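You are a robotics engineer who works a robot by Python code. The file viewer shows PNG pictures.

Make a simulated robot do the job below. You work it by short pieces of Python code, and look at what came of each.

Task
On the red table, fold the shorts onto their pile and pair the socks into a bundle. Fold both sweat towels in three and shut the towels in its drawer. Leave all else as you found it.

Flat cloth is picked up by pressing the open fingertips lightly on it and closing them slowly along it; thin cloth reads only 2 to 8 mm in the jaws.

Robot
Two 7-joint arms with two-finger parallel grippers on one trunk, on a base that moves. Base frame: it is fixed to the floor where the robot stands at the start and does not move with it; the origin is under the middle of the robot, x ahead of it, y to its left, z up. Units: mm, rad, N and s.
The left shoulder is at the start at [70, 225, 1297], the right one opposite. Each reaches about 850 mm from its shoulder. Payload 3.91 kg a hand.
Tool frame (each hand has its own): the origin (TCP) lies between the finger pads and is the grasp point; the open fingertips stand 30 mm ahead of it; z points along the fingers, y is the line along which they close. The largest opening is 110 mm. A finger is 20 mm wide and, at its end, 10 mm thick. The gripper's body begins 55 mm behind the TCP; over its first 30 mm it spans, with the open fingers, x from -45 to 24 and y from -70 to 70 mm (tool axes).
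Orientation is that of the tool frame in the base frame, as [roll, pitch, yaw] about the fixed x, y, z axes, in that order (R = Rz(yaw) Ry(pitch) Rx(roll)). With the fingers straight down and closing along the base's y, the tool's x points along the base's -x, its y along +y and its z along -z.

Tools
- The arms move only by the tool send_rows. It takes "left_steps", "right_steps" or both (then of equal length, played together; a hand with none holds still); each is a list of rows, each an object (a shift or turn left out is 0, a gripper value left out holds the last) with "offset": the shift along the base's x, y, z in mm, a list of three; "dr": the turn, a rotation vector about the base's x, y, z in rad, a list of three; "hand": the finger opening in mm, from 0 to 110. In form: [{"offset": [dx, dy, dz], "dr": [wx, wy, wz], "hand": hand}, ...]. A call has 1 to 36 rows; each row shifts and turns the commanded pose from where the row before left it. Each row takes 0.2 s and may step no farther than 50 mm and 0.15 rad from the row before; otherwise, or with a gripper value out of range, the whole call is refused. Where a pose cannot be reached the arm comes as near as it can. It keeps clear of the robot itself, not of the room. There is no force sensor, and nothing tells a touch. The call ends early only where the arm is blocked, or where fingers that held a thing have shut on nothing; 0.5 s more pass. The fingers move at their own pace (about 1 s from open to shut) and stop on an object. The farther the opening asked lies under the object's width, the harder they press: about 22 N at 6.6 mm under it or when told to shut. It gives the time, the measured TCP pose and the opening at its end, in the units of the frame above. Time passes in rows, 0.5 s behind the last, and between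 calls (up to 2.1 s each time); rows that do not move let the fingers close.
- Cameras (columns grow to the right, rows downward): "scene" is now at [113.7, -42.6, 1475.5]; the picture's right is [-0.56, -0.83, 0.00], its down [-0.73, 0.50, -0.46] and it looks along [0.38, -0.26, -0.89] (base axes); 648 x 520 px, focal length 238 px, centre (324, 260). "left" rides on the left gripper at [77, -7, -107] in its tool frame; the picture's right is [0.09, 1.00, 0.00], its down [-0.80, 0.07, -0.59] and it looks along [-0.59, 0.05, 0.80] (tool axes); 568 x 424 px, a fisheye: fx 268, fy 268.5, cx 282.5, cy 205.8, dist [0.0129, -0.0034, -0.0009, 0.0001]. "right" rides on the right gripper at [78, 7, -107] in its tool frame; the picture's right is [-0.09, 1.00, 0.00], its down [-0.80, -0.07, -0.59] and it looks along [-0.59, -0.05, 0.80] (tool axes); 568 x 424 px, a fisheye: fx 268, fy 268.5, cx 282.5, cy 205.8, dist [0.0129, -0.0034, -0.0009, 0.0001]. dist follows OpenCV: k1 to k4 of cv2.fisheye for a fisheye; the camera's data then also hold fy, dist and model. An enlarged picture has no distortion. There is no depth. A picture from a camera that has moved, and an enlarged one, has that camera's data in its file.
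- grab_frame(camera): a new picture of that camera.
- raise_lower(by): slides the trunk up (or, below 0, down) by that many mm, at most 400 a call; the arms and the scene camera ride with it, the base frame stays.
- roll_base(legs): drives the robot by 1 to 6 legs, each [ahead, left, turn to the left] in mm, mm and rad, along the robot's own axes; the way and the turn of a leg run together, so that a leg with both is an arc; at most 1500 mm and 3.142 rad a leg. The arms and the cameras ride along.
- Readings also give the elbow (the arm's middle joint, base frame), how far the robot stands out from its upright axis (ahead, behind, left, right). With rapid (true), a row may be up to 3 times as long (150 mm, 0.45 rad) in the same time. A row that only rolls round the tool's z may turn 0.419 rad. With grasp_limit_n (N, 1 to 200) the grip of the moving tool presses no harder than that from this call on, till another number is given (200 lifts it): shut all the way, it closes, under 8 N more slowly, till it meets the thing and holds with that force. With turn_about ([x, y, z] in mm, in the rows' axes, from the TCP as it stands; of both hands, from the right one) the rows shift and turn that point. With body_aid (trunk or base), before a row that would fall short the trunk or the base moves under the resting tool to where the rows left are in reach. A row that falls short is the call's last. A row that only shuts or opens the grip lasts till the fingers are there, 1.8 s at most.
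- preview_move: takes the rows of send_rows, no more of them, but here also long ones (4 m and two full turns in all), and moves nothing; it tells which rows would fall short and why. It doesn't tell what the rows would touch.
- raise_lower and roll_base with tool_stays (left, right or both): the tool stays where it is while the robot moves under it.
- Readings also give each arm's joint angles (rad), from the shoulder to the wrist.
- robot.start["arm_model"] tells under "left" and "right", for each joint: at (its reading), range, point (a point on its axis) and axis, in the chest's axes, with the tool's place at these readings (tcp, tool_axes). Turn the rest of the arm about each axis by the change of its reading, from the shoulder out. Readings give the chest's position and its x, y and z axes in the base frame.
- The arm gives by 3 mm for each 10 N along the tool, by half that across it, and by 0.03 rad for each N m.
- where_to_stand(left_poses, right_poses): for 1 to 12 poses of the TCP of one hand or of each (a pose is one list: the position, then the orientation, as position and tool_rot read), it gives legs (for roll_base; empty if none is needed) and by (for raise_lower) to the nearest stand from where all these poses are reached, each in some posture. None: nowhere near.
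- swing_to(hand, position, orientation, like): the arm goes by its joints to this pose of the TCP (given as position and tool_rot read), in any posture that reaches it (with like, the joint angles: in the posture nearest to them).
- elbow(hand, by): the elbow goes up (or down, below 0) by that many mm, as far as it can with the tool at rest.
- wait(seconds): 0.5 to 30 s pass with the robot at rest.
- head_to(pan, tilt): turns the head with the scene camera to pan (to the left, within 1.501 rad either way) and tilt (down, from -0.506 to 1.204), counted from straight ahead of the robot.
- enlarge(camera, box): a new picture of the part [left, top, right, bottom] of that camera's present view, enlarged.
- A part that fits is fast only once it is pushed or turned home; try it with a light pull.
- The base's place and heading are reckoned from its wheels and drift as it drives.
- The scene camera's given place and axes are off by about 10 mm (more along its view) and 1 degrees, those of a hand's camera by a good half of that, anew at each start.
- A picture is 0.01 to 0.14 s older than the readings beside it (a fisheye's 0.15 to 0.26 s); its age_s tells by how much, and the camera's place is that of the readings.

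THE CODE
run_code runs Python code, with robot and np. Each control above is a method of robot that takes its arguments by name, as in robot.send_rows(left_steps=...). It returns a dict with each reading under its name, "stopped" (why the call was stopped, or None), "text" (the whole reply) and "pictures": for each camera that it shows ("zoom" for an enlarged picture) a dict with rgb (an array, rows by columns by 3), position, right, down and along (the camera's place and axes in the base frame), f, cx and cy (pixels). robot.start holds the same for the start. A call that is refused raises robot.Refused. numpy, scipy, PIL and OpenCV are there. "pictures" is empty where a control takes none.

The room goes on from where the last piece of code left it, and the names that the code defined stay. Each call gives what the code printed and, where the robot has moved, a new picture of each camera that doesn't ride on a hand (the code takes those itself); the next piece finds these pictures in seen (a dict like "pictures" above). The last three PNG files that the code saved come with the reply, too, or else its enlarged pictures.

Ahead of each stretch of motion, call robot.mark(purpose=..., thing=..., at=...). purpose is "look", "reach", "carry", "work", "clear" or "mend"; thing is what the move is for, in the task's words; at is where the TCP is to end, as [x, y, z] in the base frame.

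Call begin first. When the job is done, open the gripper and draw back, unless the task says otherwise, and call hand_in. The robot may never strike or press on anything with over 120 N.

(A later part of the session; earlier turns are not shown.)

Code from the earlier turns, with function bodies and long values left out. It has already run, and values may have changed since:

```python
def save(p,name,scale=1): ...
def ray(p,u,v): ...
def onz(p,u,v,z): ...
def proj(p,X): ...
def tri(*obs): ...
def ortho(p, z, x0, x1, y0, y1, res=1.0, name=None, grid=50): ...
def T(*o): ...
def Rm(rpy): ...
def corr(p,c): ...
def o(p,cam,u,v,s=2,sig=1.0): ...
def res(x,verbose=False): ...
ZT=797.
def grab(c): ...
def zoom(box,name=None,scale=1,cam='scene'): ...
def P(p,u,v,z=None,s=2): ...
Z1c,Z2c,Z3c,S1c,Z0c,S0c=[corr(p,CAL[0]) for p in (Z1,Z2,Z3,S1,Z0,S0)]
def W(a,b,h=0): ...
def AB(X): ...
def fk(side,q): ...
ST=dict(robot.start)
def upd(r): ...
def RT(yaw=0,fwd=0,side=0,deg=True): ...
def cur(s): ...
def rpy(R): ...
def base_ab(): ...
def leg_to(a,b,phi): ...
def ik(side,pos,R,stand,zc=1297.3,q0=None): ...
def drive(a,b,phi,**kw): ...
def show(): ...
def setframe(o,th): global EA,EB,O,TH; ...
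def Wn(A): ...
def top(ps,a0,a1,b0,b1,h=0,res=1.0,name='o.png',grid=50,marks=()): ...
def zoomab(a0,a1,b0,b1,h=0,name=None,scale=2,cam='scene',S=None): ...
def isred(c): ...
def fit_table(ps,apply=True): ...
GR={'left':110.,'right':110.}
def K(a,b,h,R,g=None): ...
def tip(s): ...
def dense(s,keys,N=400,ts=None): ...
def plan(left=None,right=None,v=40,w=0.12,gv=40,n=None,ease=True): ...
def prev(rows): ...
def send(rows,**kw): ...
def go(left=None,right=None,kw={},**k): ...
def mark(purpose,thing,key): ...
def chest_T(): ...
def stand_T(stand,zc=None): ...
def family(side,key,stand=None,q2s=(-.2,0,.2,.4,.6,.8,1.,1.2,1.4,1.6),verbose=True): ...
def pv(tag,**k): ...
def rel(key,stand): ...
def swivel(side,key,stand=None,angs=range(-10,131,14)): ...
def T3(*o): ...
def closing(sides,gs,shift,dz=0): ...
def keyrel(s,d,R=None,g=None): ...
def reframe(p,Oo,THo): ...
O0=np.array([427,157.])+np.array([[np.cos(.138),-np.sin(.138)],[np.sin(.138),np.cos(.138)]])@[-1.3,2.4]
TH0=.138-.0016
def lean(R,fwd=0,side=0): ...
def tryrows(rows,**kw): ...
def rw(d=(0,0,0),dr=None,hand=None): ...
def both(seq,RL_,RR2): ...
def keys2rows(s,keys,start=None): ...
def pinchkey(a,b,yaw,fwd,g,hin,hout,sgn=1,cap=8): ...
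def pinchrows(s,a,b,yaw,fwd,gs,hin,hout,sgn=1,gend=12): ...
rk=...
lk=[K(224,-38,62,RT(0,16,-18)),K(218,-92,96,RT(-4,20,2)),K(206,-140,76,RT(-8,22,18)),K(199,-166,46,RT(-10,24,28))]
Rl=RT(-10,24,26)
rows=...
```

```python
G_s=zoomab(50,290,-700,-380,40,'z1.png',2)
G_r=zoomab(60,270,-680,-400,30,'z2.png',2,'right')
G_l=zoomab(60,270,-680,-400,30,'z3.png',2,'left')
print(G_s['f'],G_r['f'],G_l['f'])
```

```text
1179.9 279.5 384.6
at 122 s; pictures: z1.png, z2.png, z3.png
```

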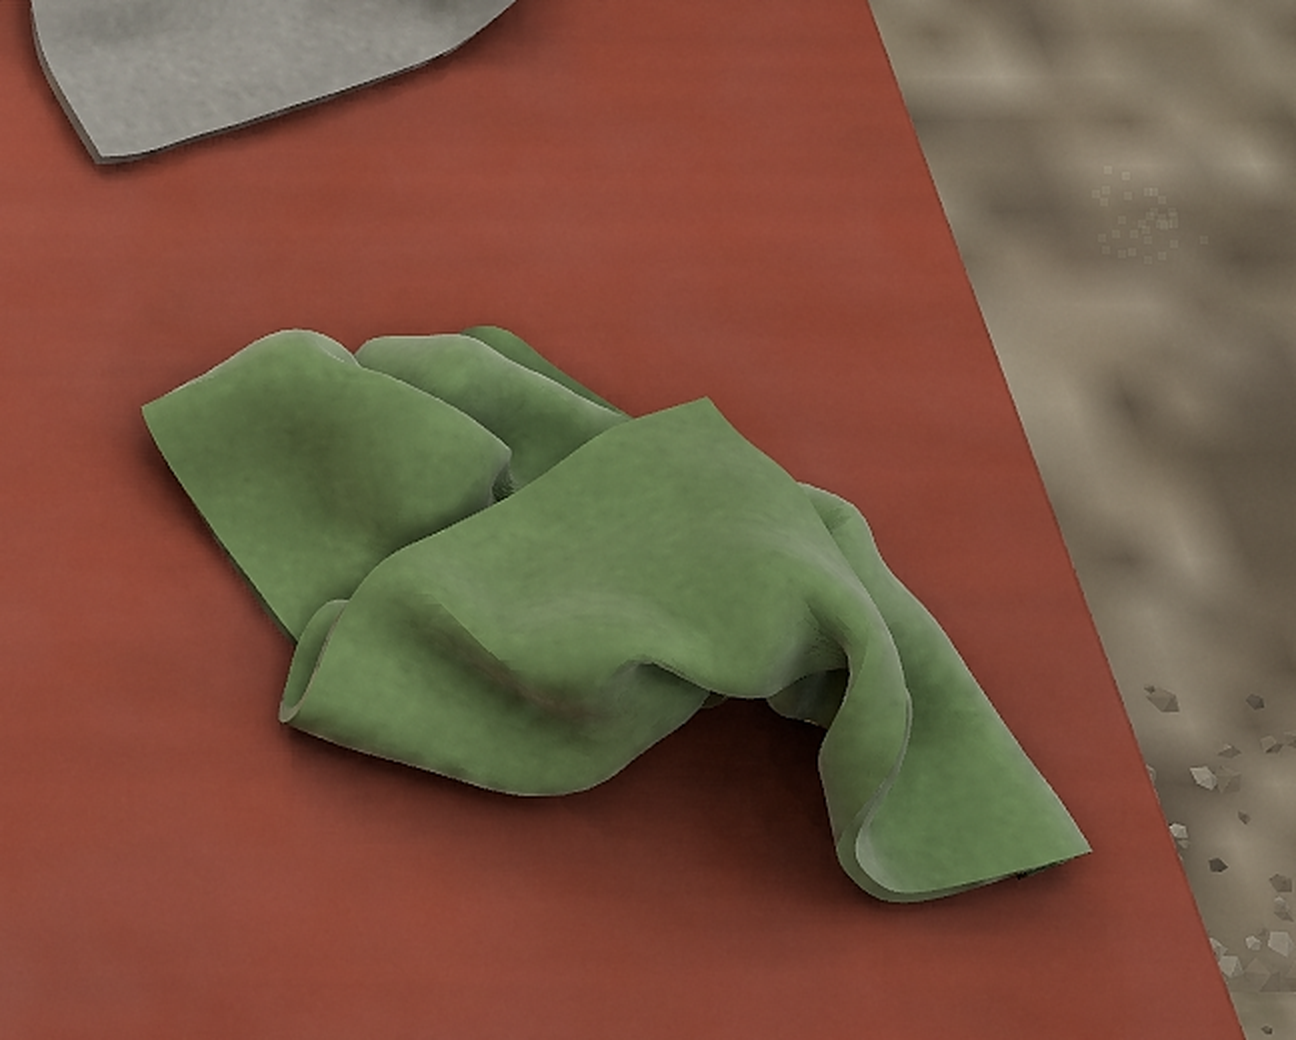

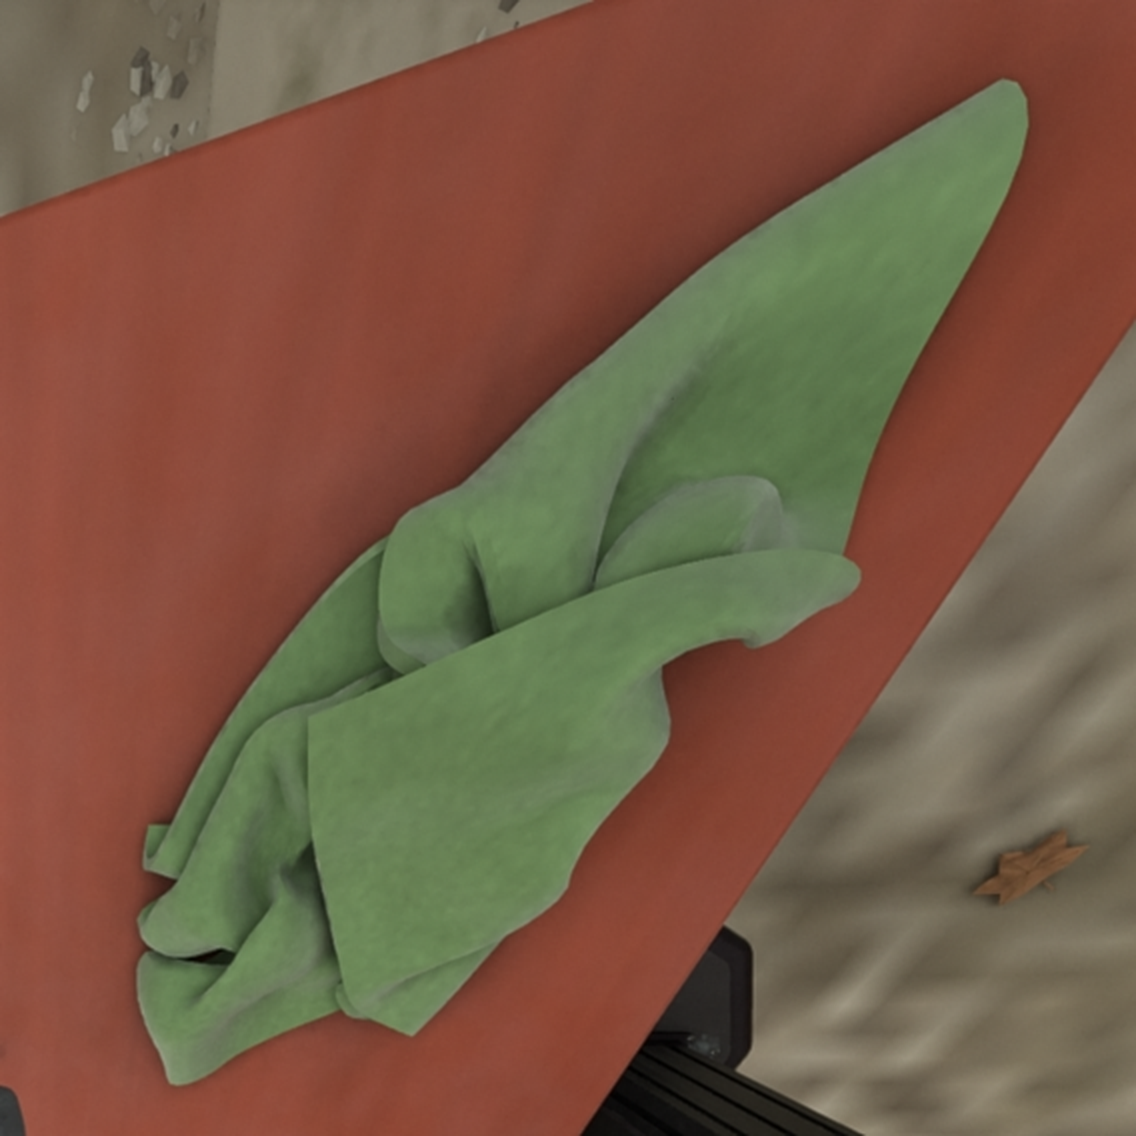

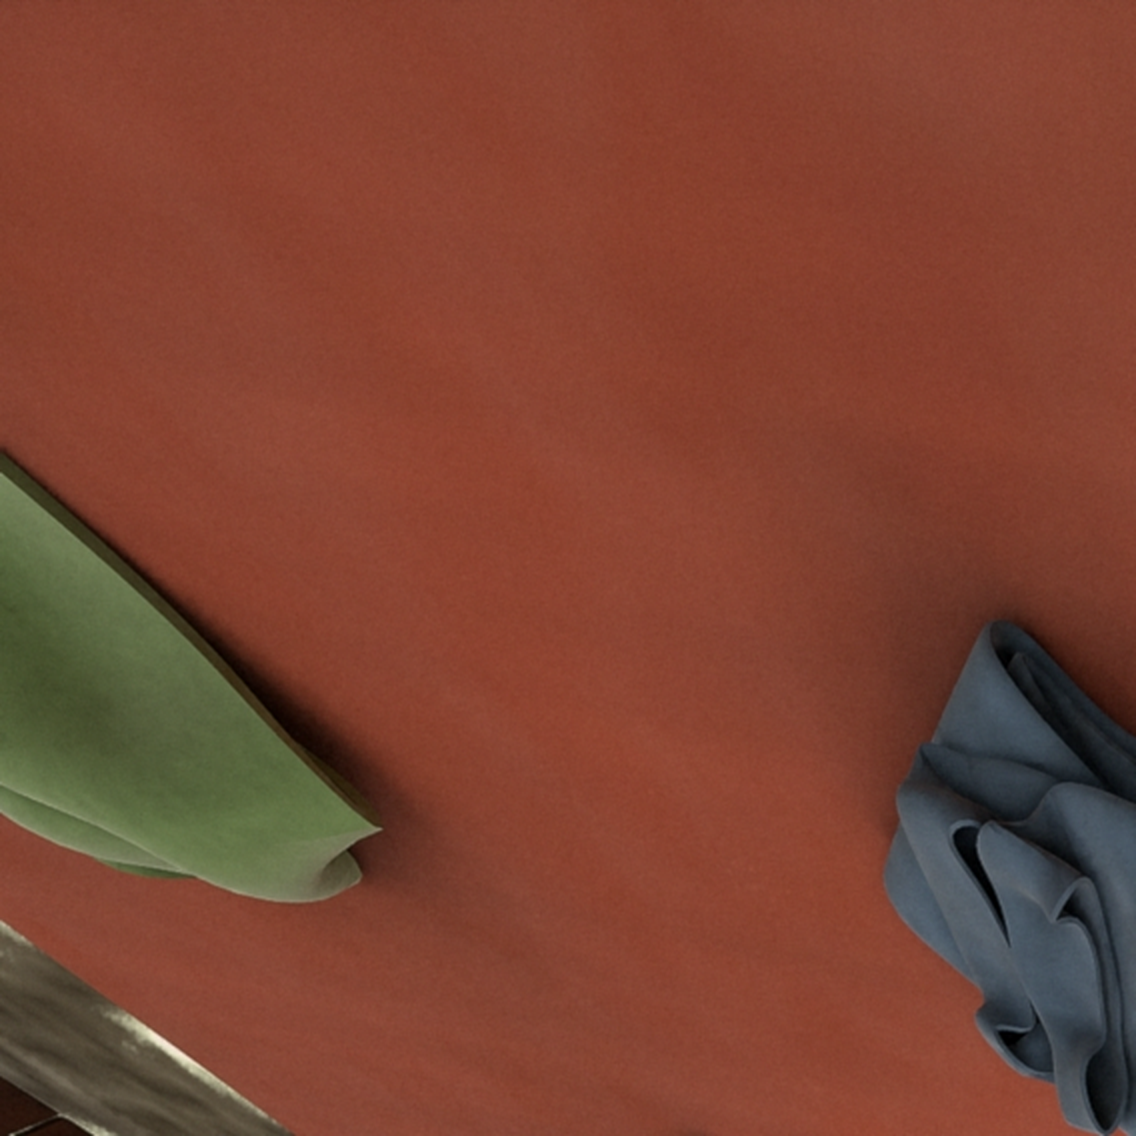

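```python
for n,a,b in [('C1',(1091,852),(1022,92)),('C2',(707,398),(308,716)),('C3',(141,408),(178,1084)),('loop',(285,718),(414,1034)),('U',(870,880),(858,575))]:
    print(n,T3((G_s,*a,2),(G_r,*b,2)))
print('C3',T3((G_s,141,408,2),(G_l,381,829,2)))
S=grab('scene');S0n=reframe(S0c,O0,TH0)
print('stake base',AB(onz(S,562,274,0)),AB(onz(S0n,398,170,0)))
b=onz(S,562,274,0)
for z in (600,800,1000,1200): print(z,proj(S0n,b+[0,0,z]).round(),proj(S,b+[0,0,z]).round())
W_s=zoomab(330,700,-640,-330,50,'z1.png',2)
W_r=zoomab(370,680,-620,-350,30,'z2.png',2,'right')
```

```text
C1 (array([  61.7, -661.6,   14.1]), [0.9, 0.9])
C2 (array([ 190.1, -562.3,   55.5]), [1.1, 1.1])
C3 (array([ 205.4, -408.5,   17.5]), [0.5, 0.5])
loop (array([ 102.2, -436.8,   13.4]), [0.1, 0.1])
U (array([  48.4, -581.6,   31.7]), [2.8, 2.8])
C3 (array([ 208.7, -410.1,   12.9]), [0.3, 0.3])
stake base [  493.2 -1691.8  -797. ] [  493. -1691.  -797.]
600 [[422.  96.]] [[681. 220.]]
800 [[434.  58.]] [[754. 188.]]
1000 [[450.  10.]] [[863. 138.]]
1200 [[472. -56.]] [[1050.   55.]]
at 122 s; pictures: z1.png, z2.png
```

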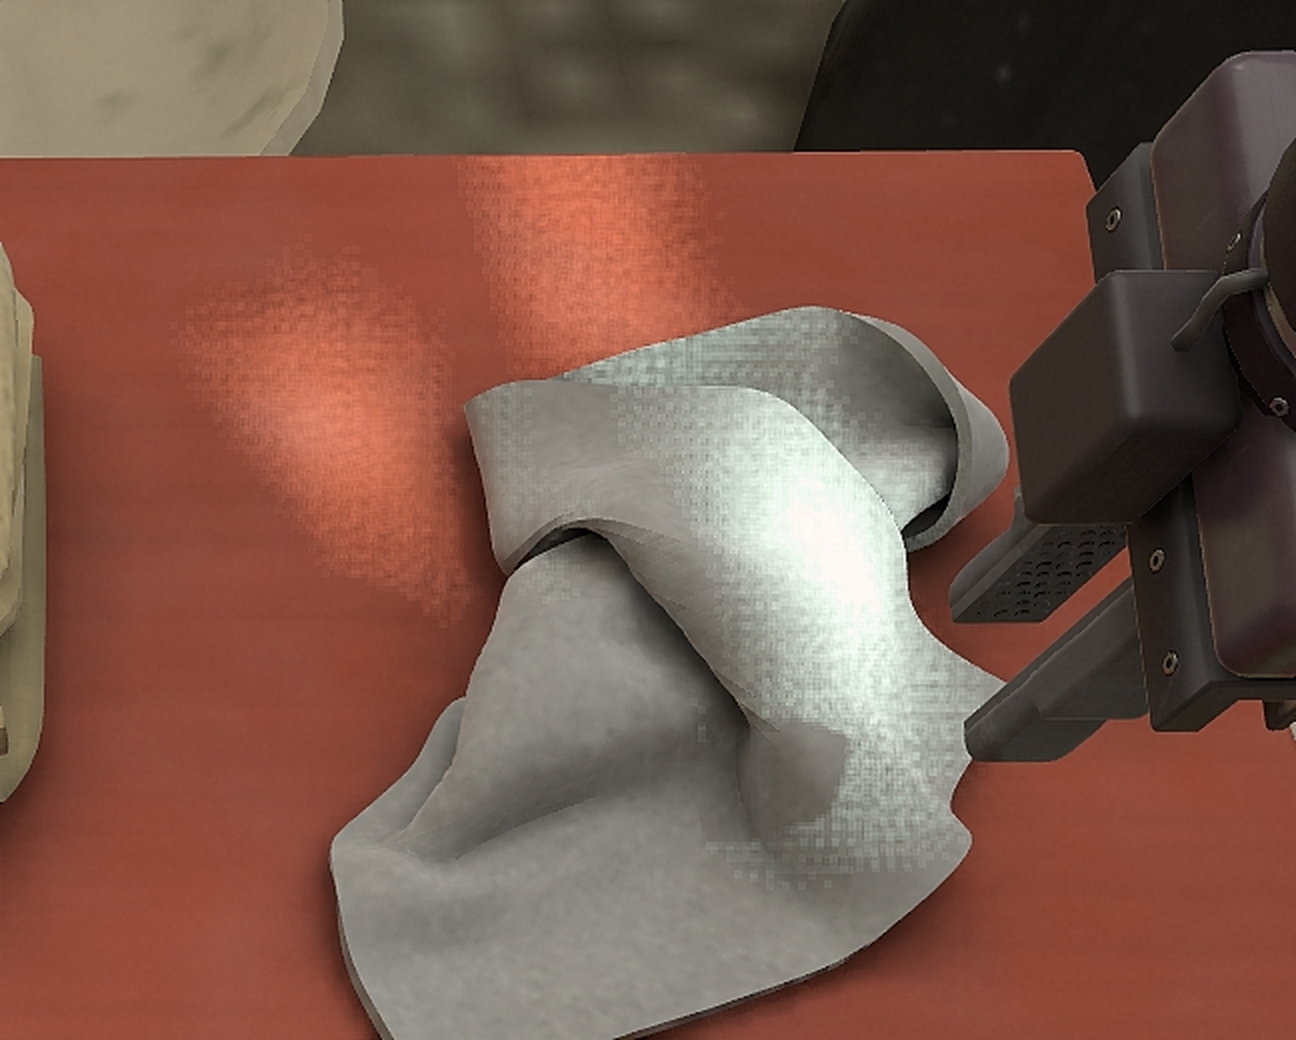

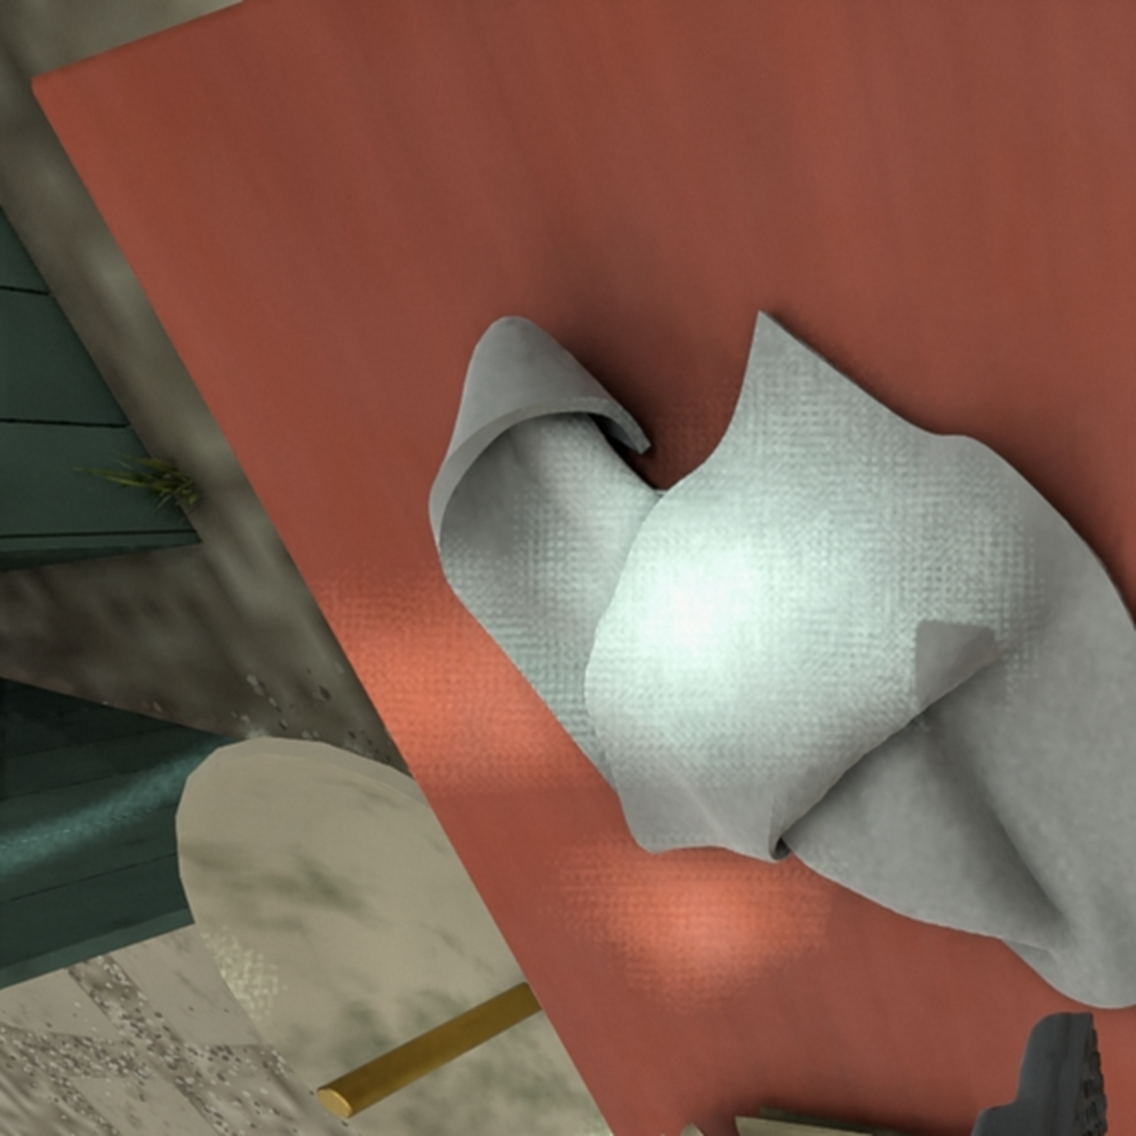

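```python
print([AB(P(G_s,u,v,ZT+h)) for u,v,h in[(1000,710,14),(900,585,22),(1000,872,8),(600,438,55),(390,555,52),(790,480,55),(850,570,55)]])
mark('reach','green towel',W(74,-641,60))
drive(-285,-470,0)
S=grab('scene');Za=zoomab(-30,740,-200,400);Zb=zoomab(-30,740,-740,-200);fit_table([S,Za,Zb]);show()
G_s2=zoomab(30,270,-700,-380,50,'z1.png',2)
G_r2=zoomab(60,270,-680,-400,30,'z2.png',1.6,'right')
G_l2=zoomab(100,260,-620,-400,50,'z3.png',1.6,'left')
```

```text
[array([ 105.5, -650.3,   14. ]), array([ 142.9, -626.8,   22. ]), array([  57.1, -638.9,    8. ]), array([ 176.2, -528.3,   55. ]), array([ 139. , -459.8,   52. ]), array([ 162.3, -580.7,   55. ]), array([ 133.2, -590. ,   55. ])]
drive None (array([-289.2, -473.9]), np.float64(-0.1))
table shift [-3.5021e+00 -4.1529e+00  3.4000e-03] [(109, 109, 0.0), (84, 83, 0.2), (16, 11, 2.2), (85, 84, 0.2)]
left [ 177.4 -288.5  196.4] z [ 0.41 -0.16 -0.9 ] y [-0.    0.99 -0.17] grip 23.9 q [ 1.59  1.08 -1.82  2.16 -1.   -0.4   2.58] elb [-54.8   9.5 498. ]
right [ 260.4 -802.6  229.1] z [ 0.26 -0.   -0.97] y [-0.97  0.   -0.26] grip 22.0 q [ 1.86  1.04 -2.    1.69 -1.17 -0.03  0.64] elb [ -53.5 -944.9  540. ]
base (array([-287.2, -468.8]), np.float64(-0.3)) chest z 1296.7 t 124.5
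at 125 s; pictures: scene, z1.png, z2.png, z3.png
```

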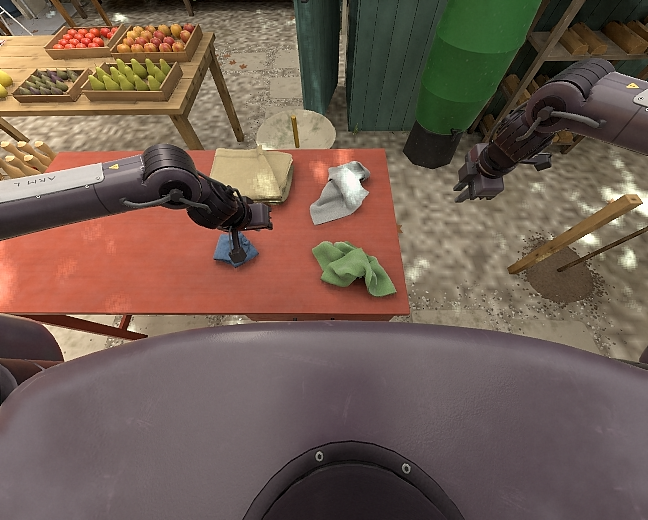

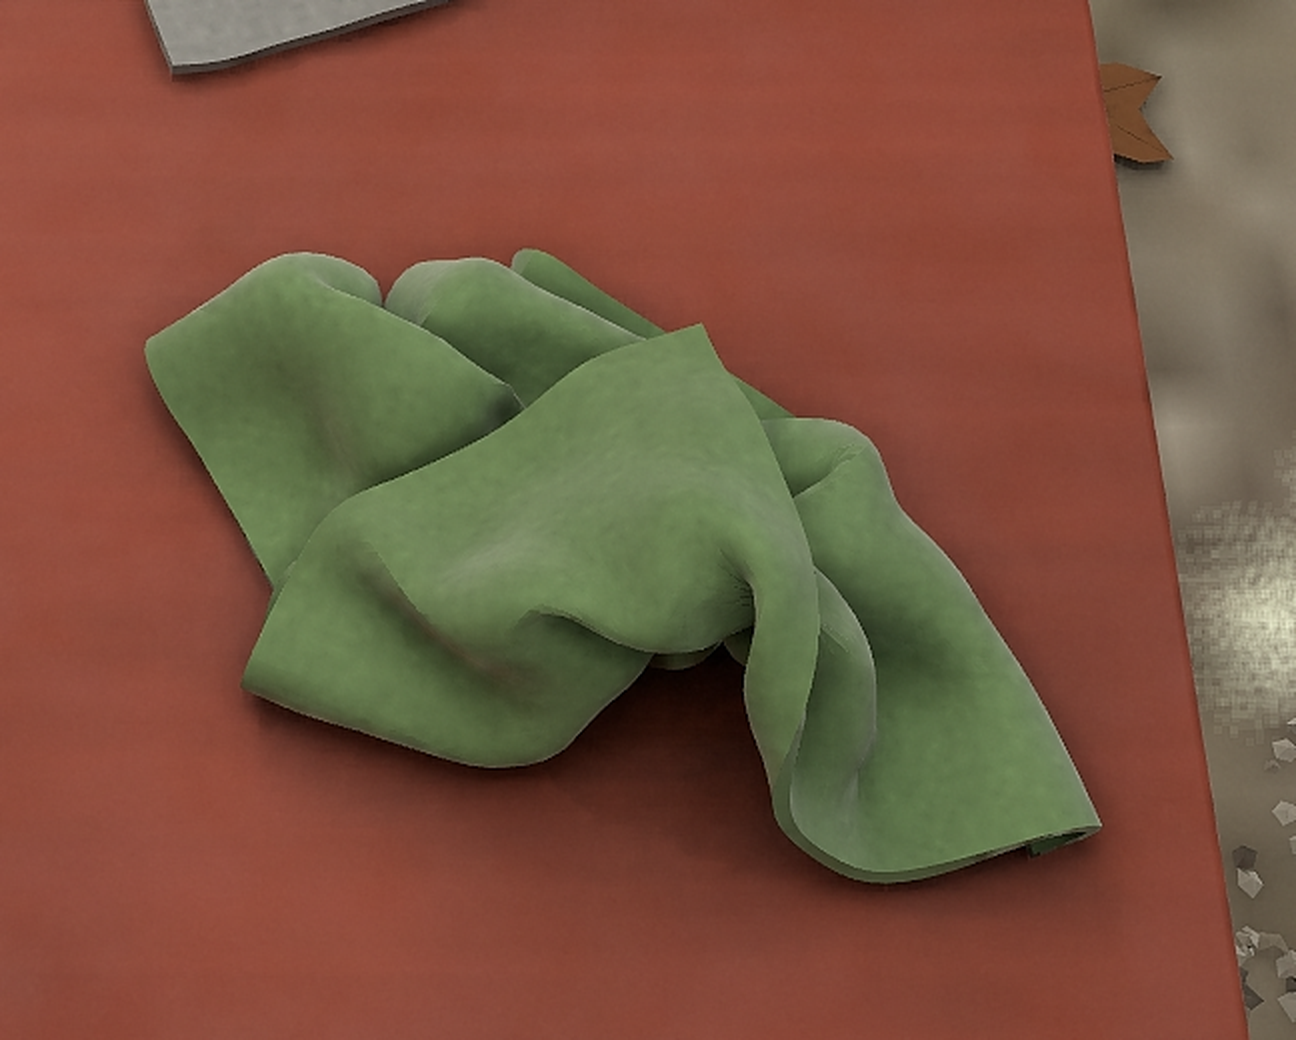

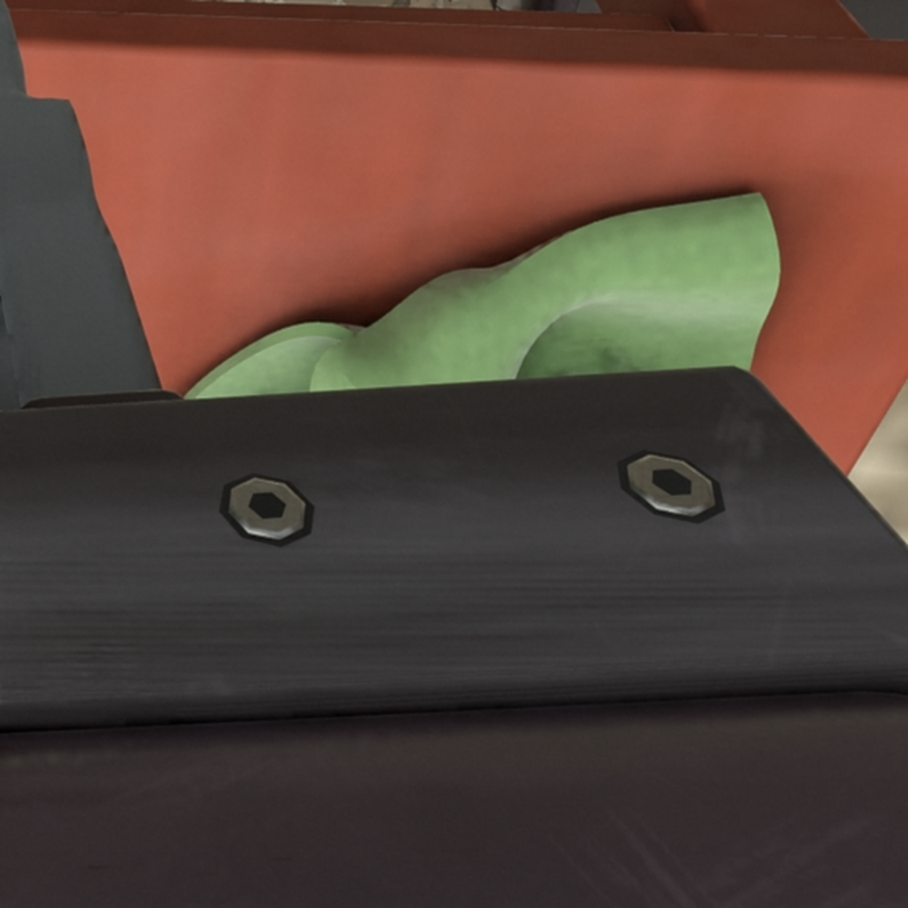

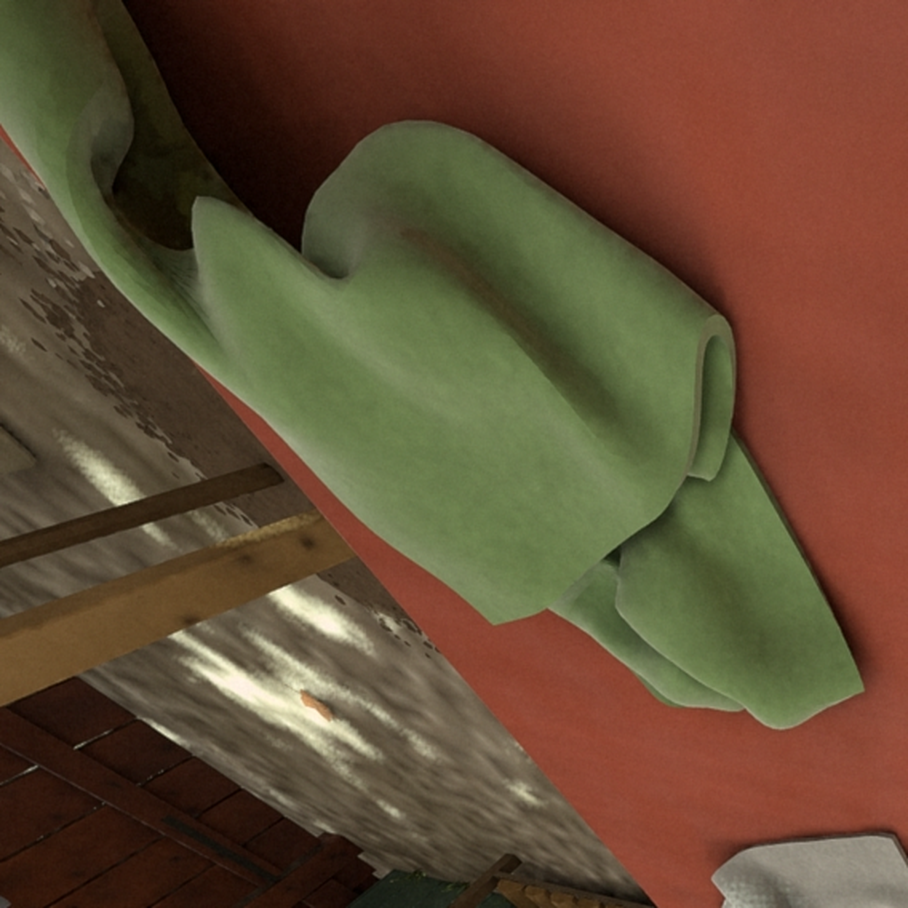

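```python
Gs_old=G_s;print('C2',T3((G_s2,702,324,2),(G_l2,495,625,1.6)),'C3',T3((G_s2,146,345,2),(G_l2,862,691,1.6)))
print('C1 fold',T3((G_s2,1101,826,2),(G_r2,760,193,1.6)),'tuck',AB(P(G_s2,1033,856,ZT+1)))
def curve3(p1,pts1,s1,p2,pts2,s2):
    "3D points of an edge: rays of pts1 cut with the sheet of rays of the polyline pts2"
    from scipy.interpolate import interp1d
    pts2=np.array(pts2,float);f=interp1d(np.arange(len(pts2)),pts2,axis=0);out=[]
    for u,v in pts1:
        c=[tri((p1,u/s1,v/s1),(p2,*(f(t)/s2))) for t in np.linspace(0,len(pts2)-1,120)]
        X,e=min(c,key=lambda x:x[1][0]);out.append((AB(X).tolist(),e[0]))
    return out
print('long',curve3(G_s2,[(645,341),(585,362),(520,412)],2,G_l2,[(495,625),(552,607),(612,553),(665,510),(690,470)],1.6))
print('short',curve3(G_s2,[(730,375),(765,430),(800,510)],2,G_l2,[(495,625),(440,582),(380,535),(330,485),(260,415),(215,375)],1.6))
C2R=RT(-50,0,-54);c2=np.array([161,-560,47.])
def along(key,d): return (key[0]+d*key[1][:,2],key[1],key[2])
kC2=K(*c2,C2R,40)
RC1=RT(150);kC1=K(70,-640,24,RC1,46)
pv('both',left=[K(240,-430,150,RT(-30,10,-35),40),along(kC2,-50),kC2],right=[K(110,-690,110,RT(135,0,0),46),kC1,K(70,-640,1,RC1)],v=45,w=.14)
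```

```text
C2 (array([ 190. , -562.3,   56.2]), [0.1, 0.1]) C3 (array([ 205.2, -408.7,   19.7]), [1.1, 1.1])
C1 fold (array([  65.5, -666.3,    5.5]), [0.6, 0.6]) tuck [  58.2 -648.9    1. ]
long [([185.1, -546.7, 55.2], 0.0), ([180.0, -530.5, 53.2], 0.1), ([170.3, -513.3, 42.1], 0.1)]
short [([170.4, -567.6, 63.3], 0.0), ([152.7, -575.2, 66.0], 0.1), ([128.5, -582.1, 67.9], 0.0)]
both 13 | every row is in reach
at 125 s; pictures: scene
```

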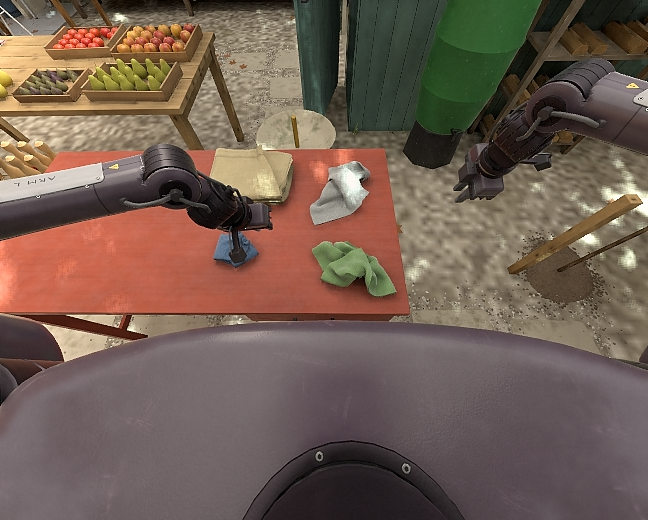

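```python
C2R=RT(-55,0,-54);c2=np.array([163,-559,51.]);kC2=K(*c2,C2R,44)
kC1=K(71,-643,26,RC1,46)
mark('reach','green towel',kC2)
if tryrows(plan([K(240,-430,150,RT(-32,10,-35),44),along(kC2,-52)],[K(110,-690,110,RT(135,0,0),46),kC1],v=45,w=.14)):
    show()
    HL=zoom([170,70,400,240],'hl.png',1.7,'left');HR=zoom([140,70,430,250],'hr.png',1.5,'right');Zc=zoomab(30,270,-700,-450,50,'z1.png',1.5)
```

```text
left [ 219.2 -521.5   97.8] z [-0.66 -0.46 -0.59] y [ 0.48  0.34 -0.81] grip 44.8 q [ 1.24 -0.26 -2.54  0.26 -0.46  1.62  1.98] elb [  52.2 -331.9  393. ]
right [  71.  -642.4   56.2] z [ 0. -0. -1.] y [-0.5  -0.87  0.  ] grip 46.7 q [ 1.52  0.71 -2.18  1.98 -0.99 -0.29  0.16] elb [  21.1 -877.7  477. ]
base (array([-287.2, -468.8]), np.float64(-0.1)) chest z 1297.1 t 127.5
at 128 s; pictures: scene, hl.png, hr.png, z1.png
```

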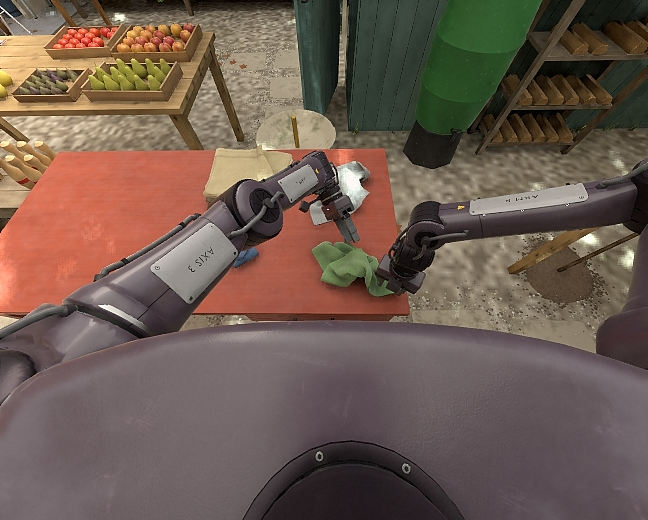

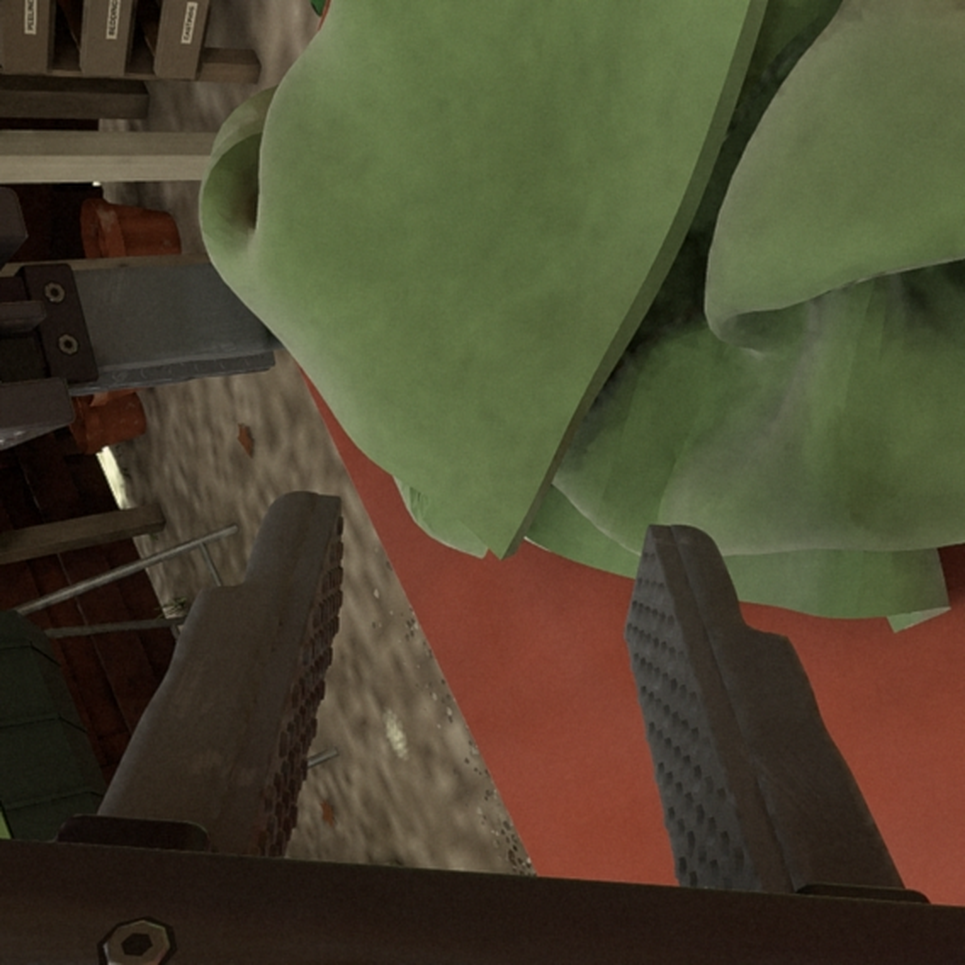

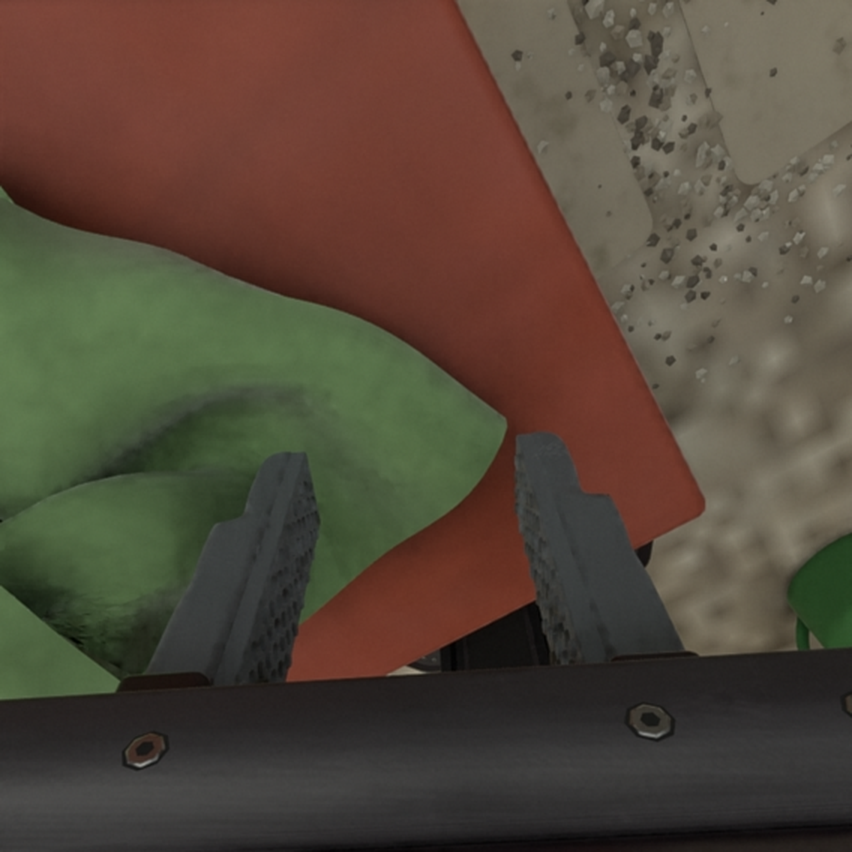

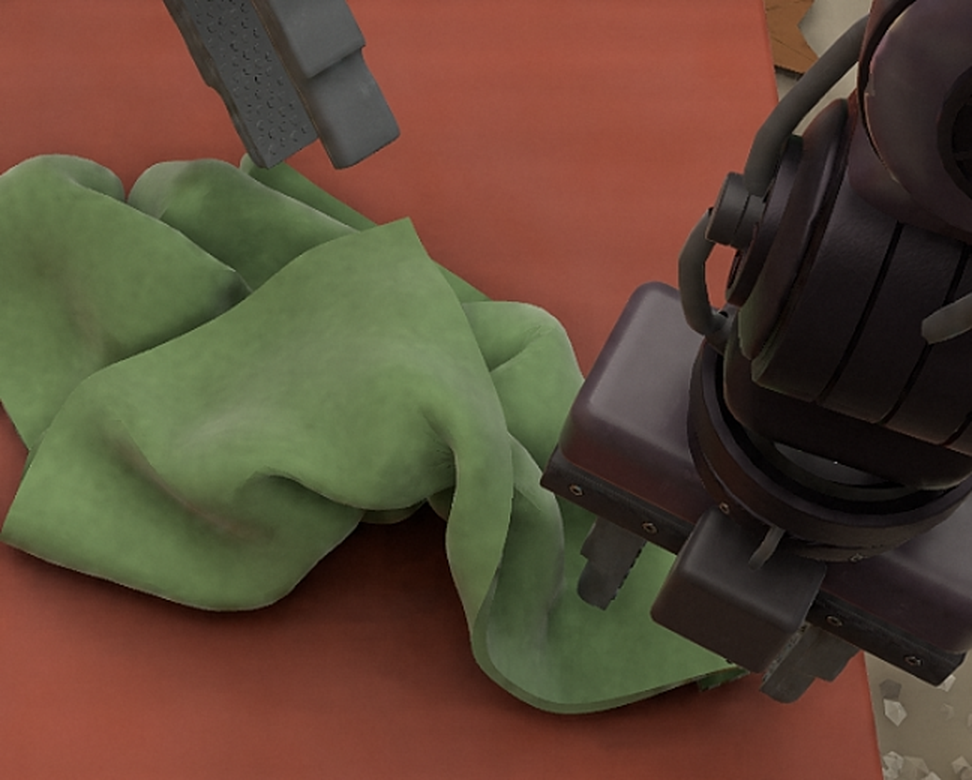

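```python
kC2=K(164,-558,52,C2R)
kr=pinchkey(81,-626,150,0,46,0.6,-0.6)
if tryrows(plan([kC2],[kr],n=4)):
    print(tip('left'),tip('right'))
    HL=zoom([170,70,400,240],'hl.png',1.5,'left');HR=zoom([170,80,400,240],'hr.png',1.3,'right');Zc=zoomab(30,270,-700,-450,50,'z1.png',1.5)
```

```text
[ 161.6 -556.6   54.5] [  70.3 -644.8    4.8]
at 130 s; pictures: scene, hl.png, hr.png, z1.png
```

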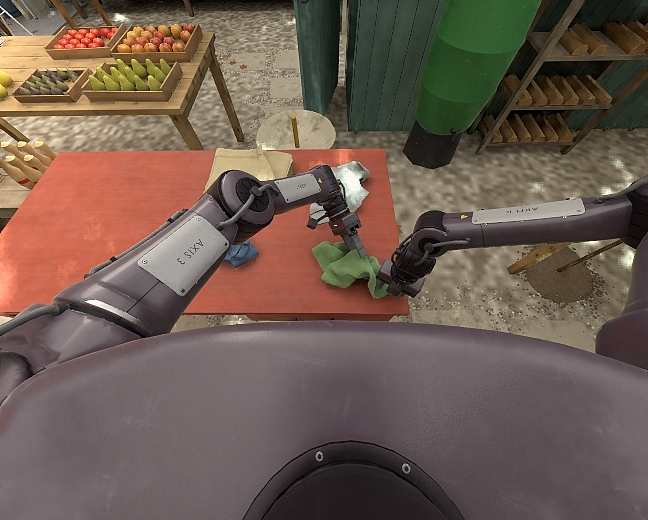

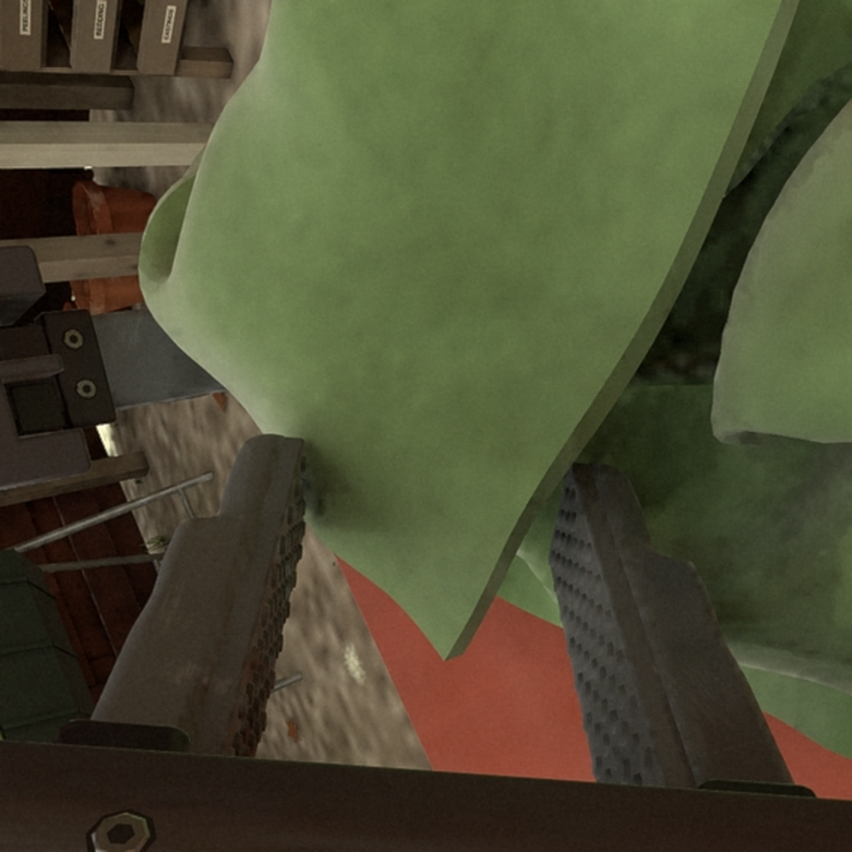

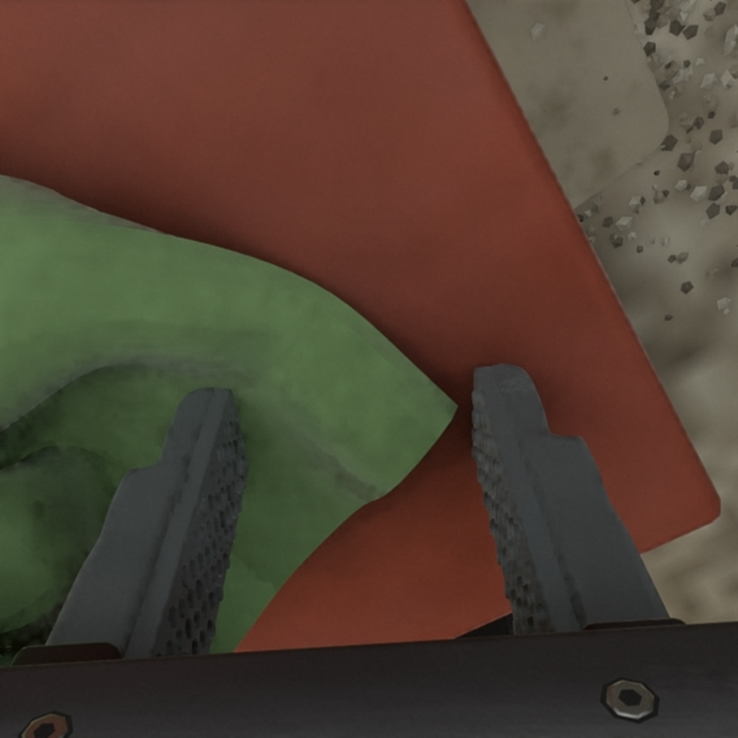

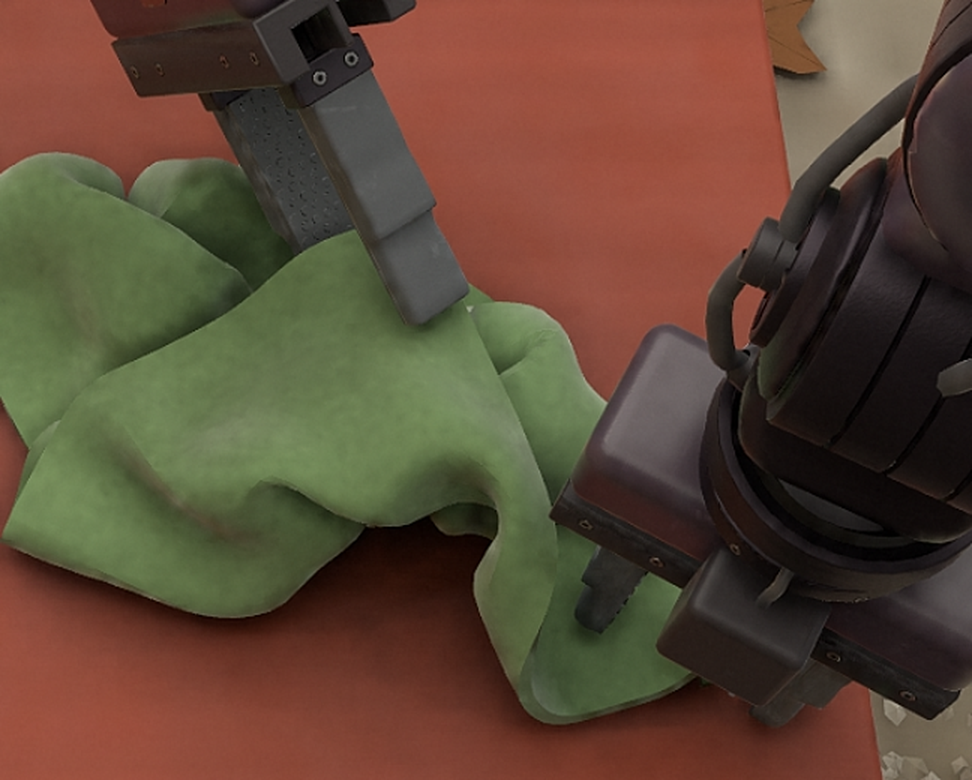

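```python
def pinchrows(s,a,b,yaw,fwd,gs,hin,hout,sgn=1,gend=6,start=None):
    g0=GR[s];ks=[pinchkey(a,b,yaw,fwd,g0,hin,hout,sgn)];prevg=g0
    for g in gs:
        k=pinchkey(a,b,yaw,fwd,prevg,hin,hout,sgn);ks.append((k[0],k[1],g));prevg=max(g,gend)
    ks.append(pinchkey(a,b,yaw,fwd,prevg,hin,hout,sgn))
    return keys2rows(s,ks,start),ks[-1]
rr,cr=pinchrows('right',81,-626,150,0,[39,32,26,20,14,0],3.0,-0.6,start=kr[:2])
rl=[rw(hand=36),rw(hand=28),rw(hand=20),rw(hand=14),rw(hand=0),rw(),rw(),rw()]
mark('work','green towel',cr)
tryrows({'left_steps':rl,'right_steps':rr});print(tip('left'),tip('right'),ST['left_grip_width'],ST['right_grip_width'])
HL=zoom([170,70,400,240],'hl.png',1.3,'left');HR=zoom([170,80,400,240],'hr.png',1.3,'right');Zc=zoomab(30,270,-700,-450,50,'z1.png',1.5)
```

```text
[ 161.9 -556.7   54. ] [  79.6 -628.7    5.3] 6.5 6.1
at 132 s; pictures: scene, hl.png, hr.png, z1.png
```

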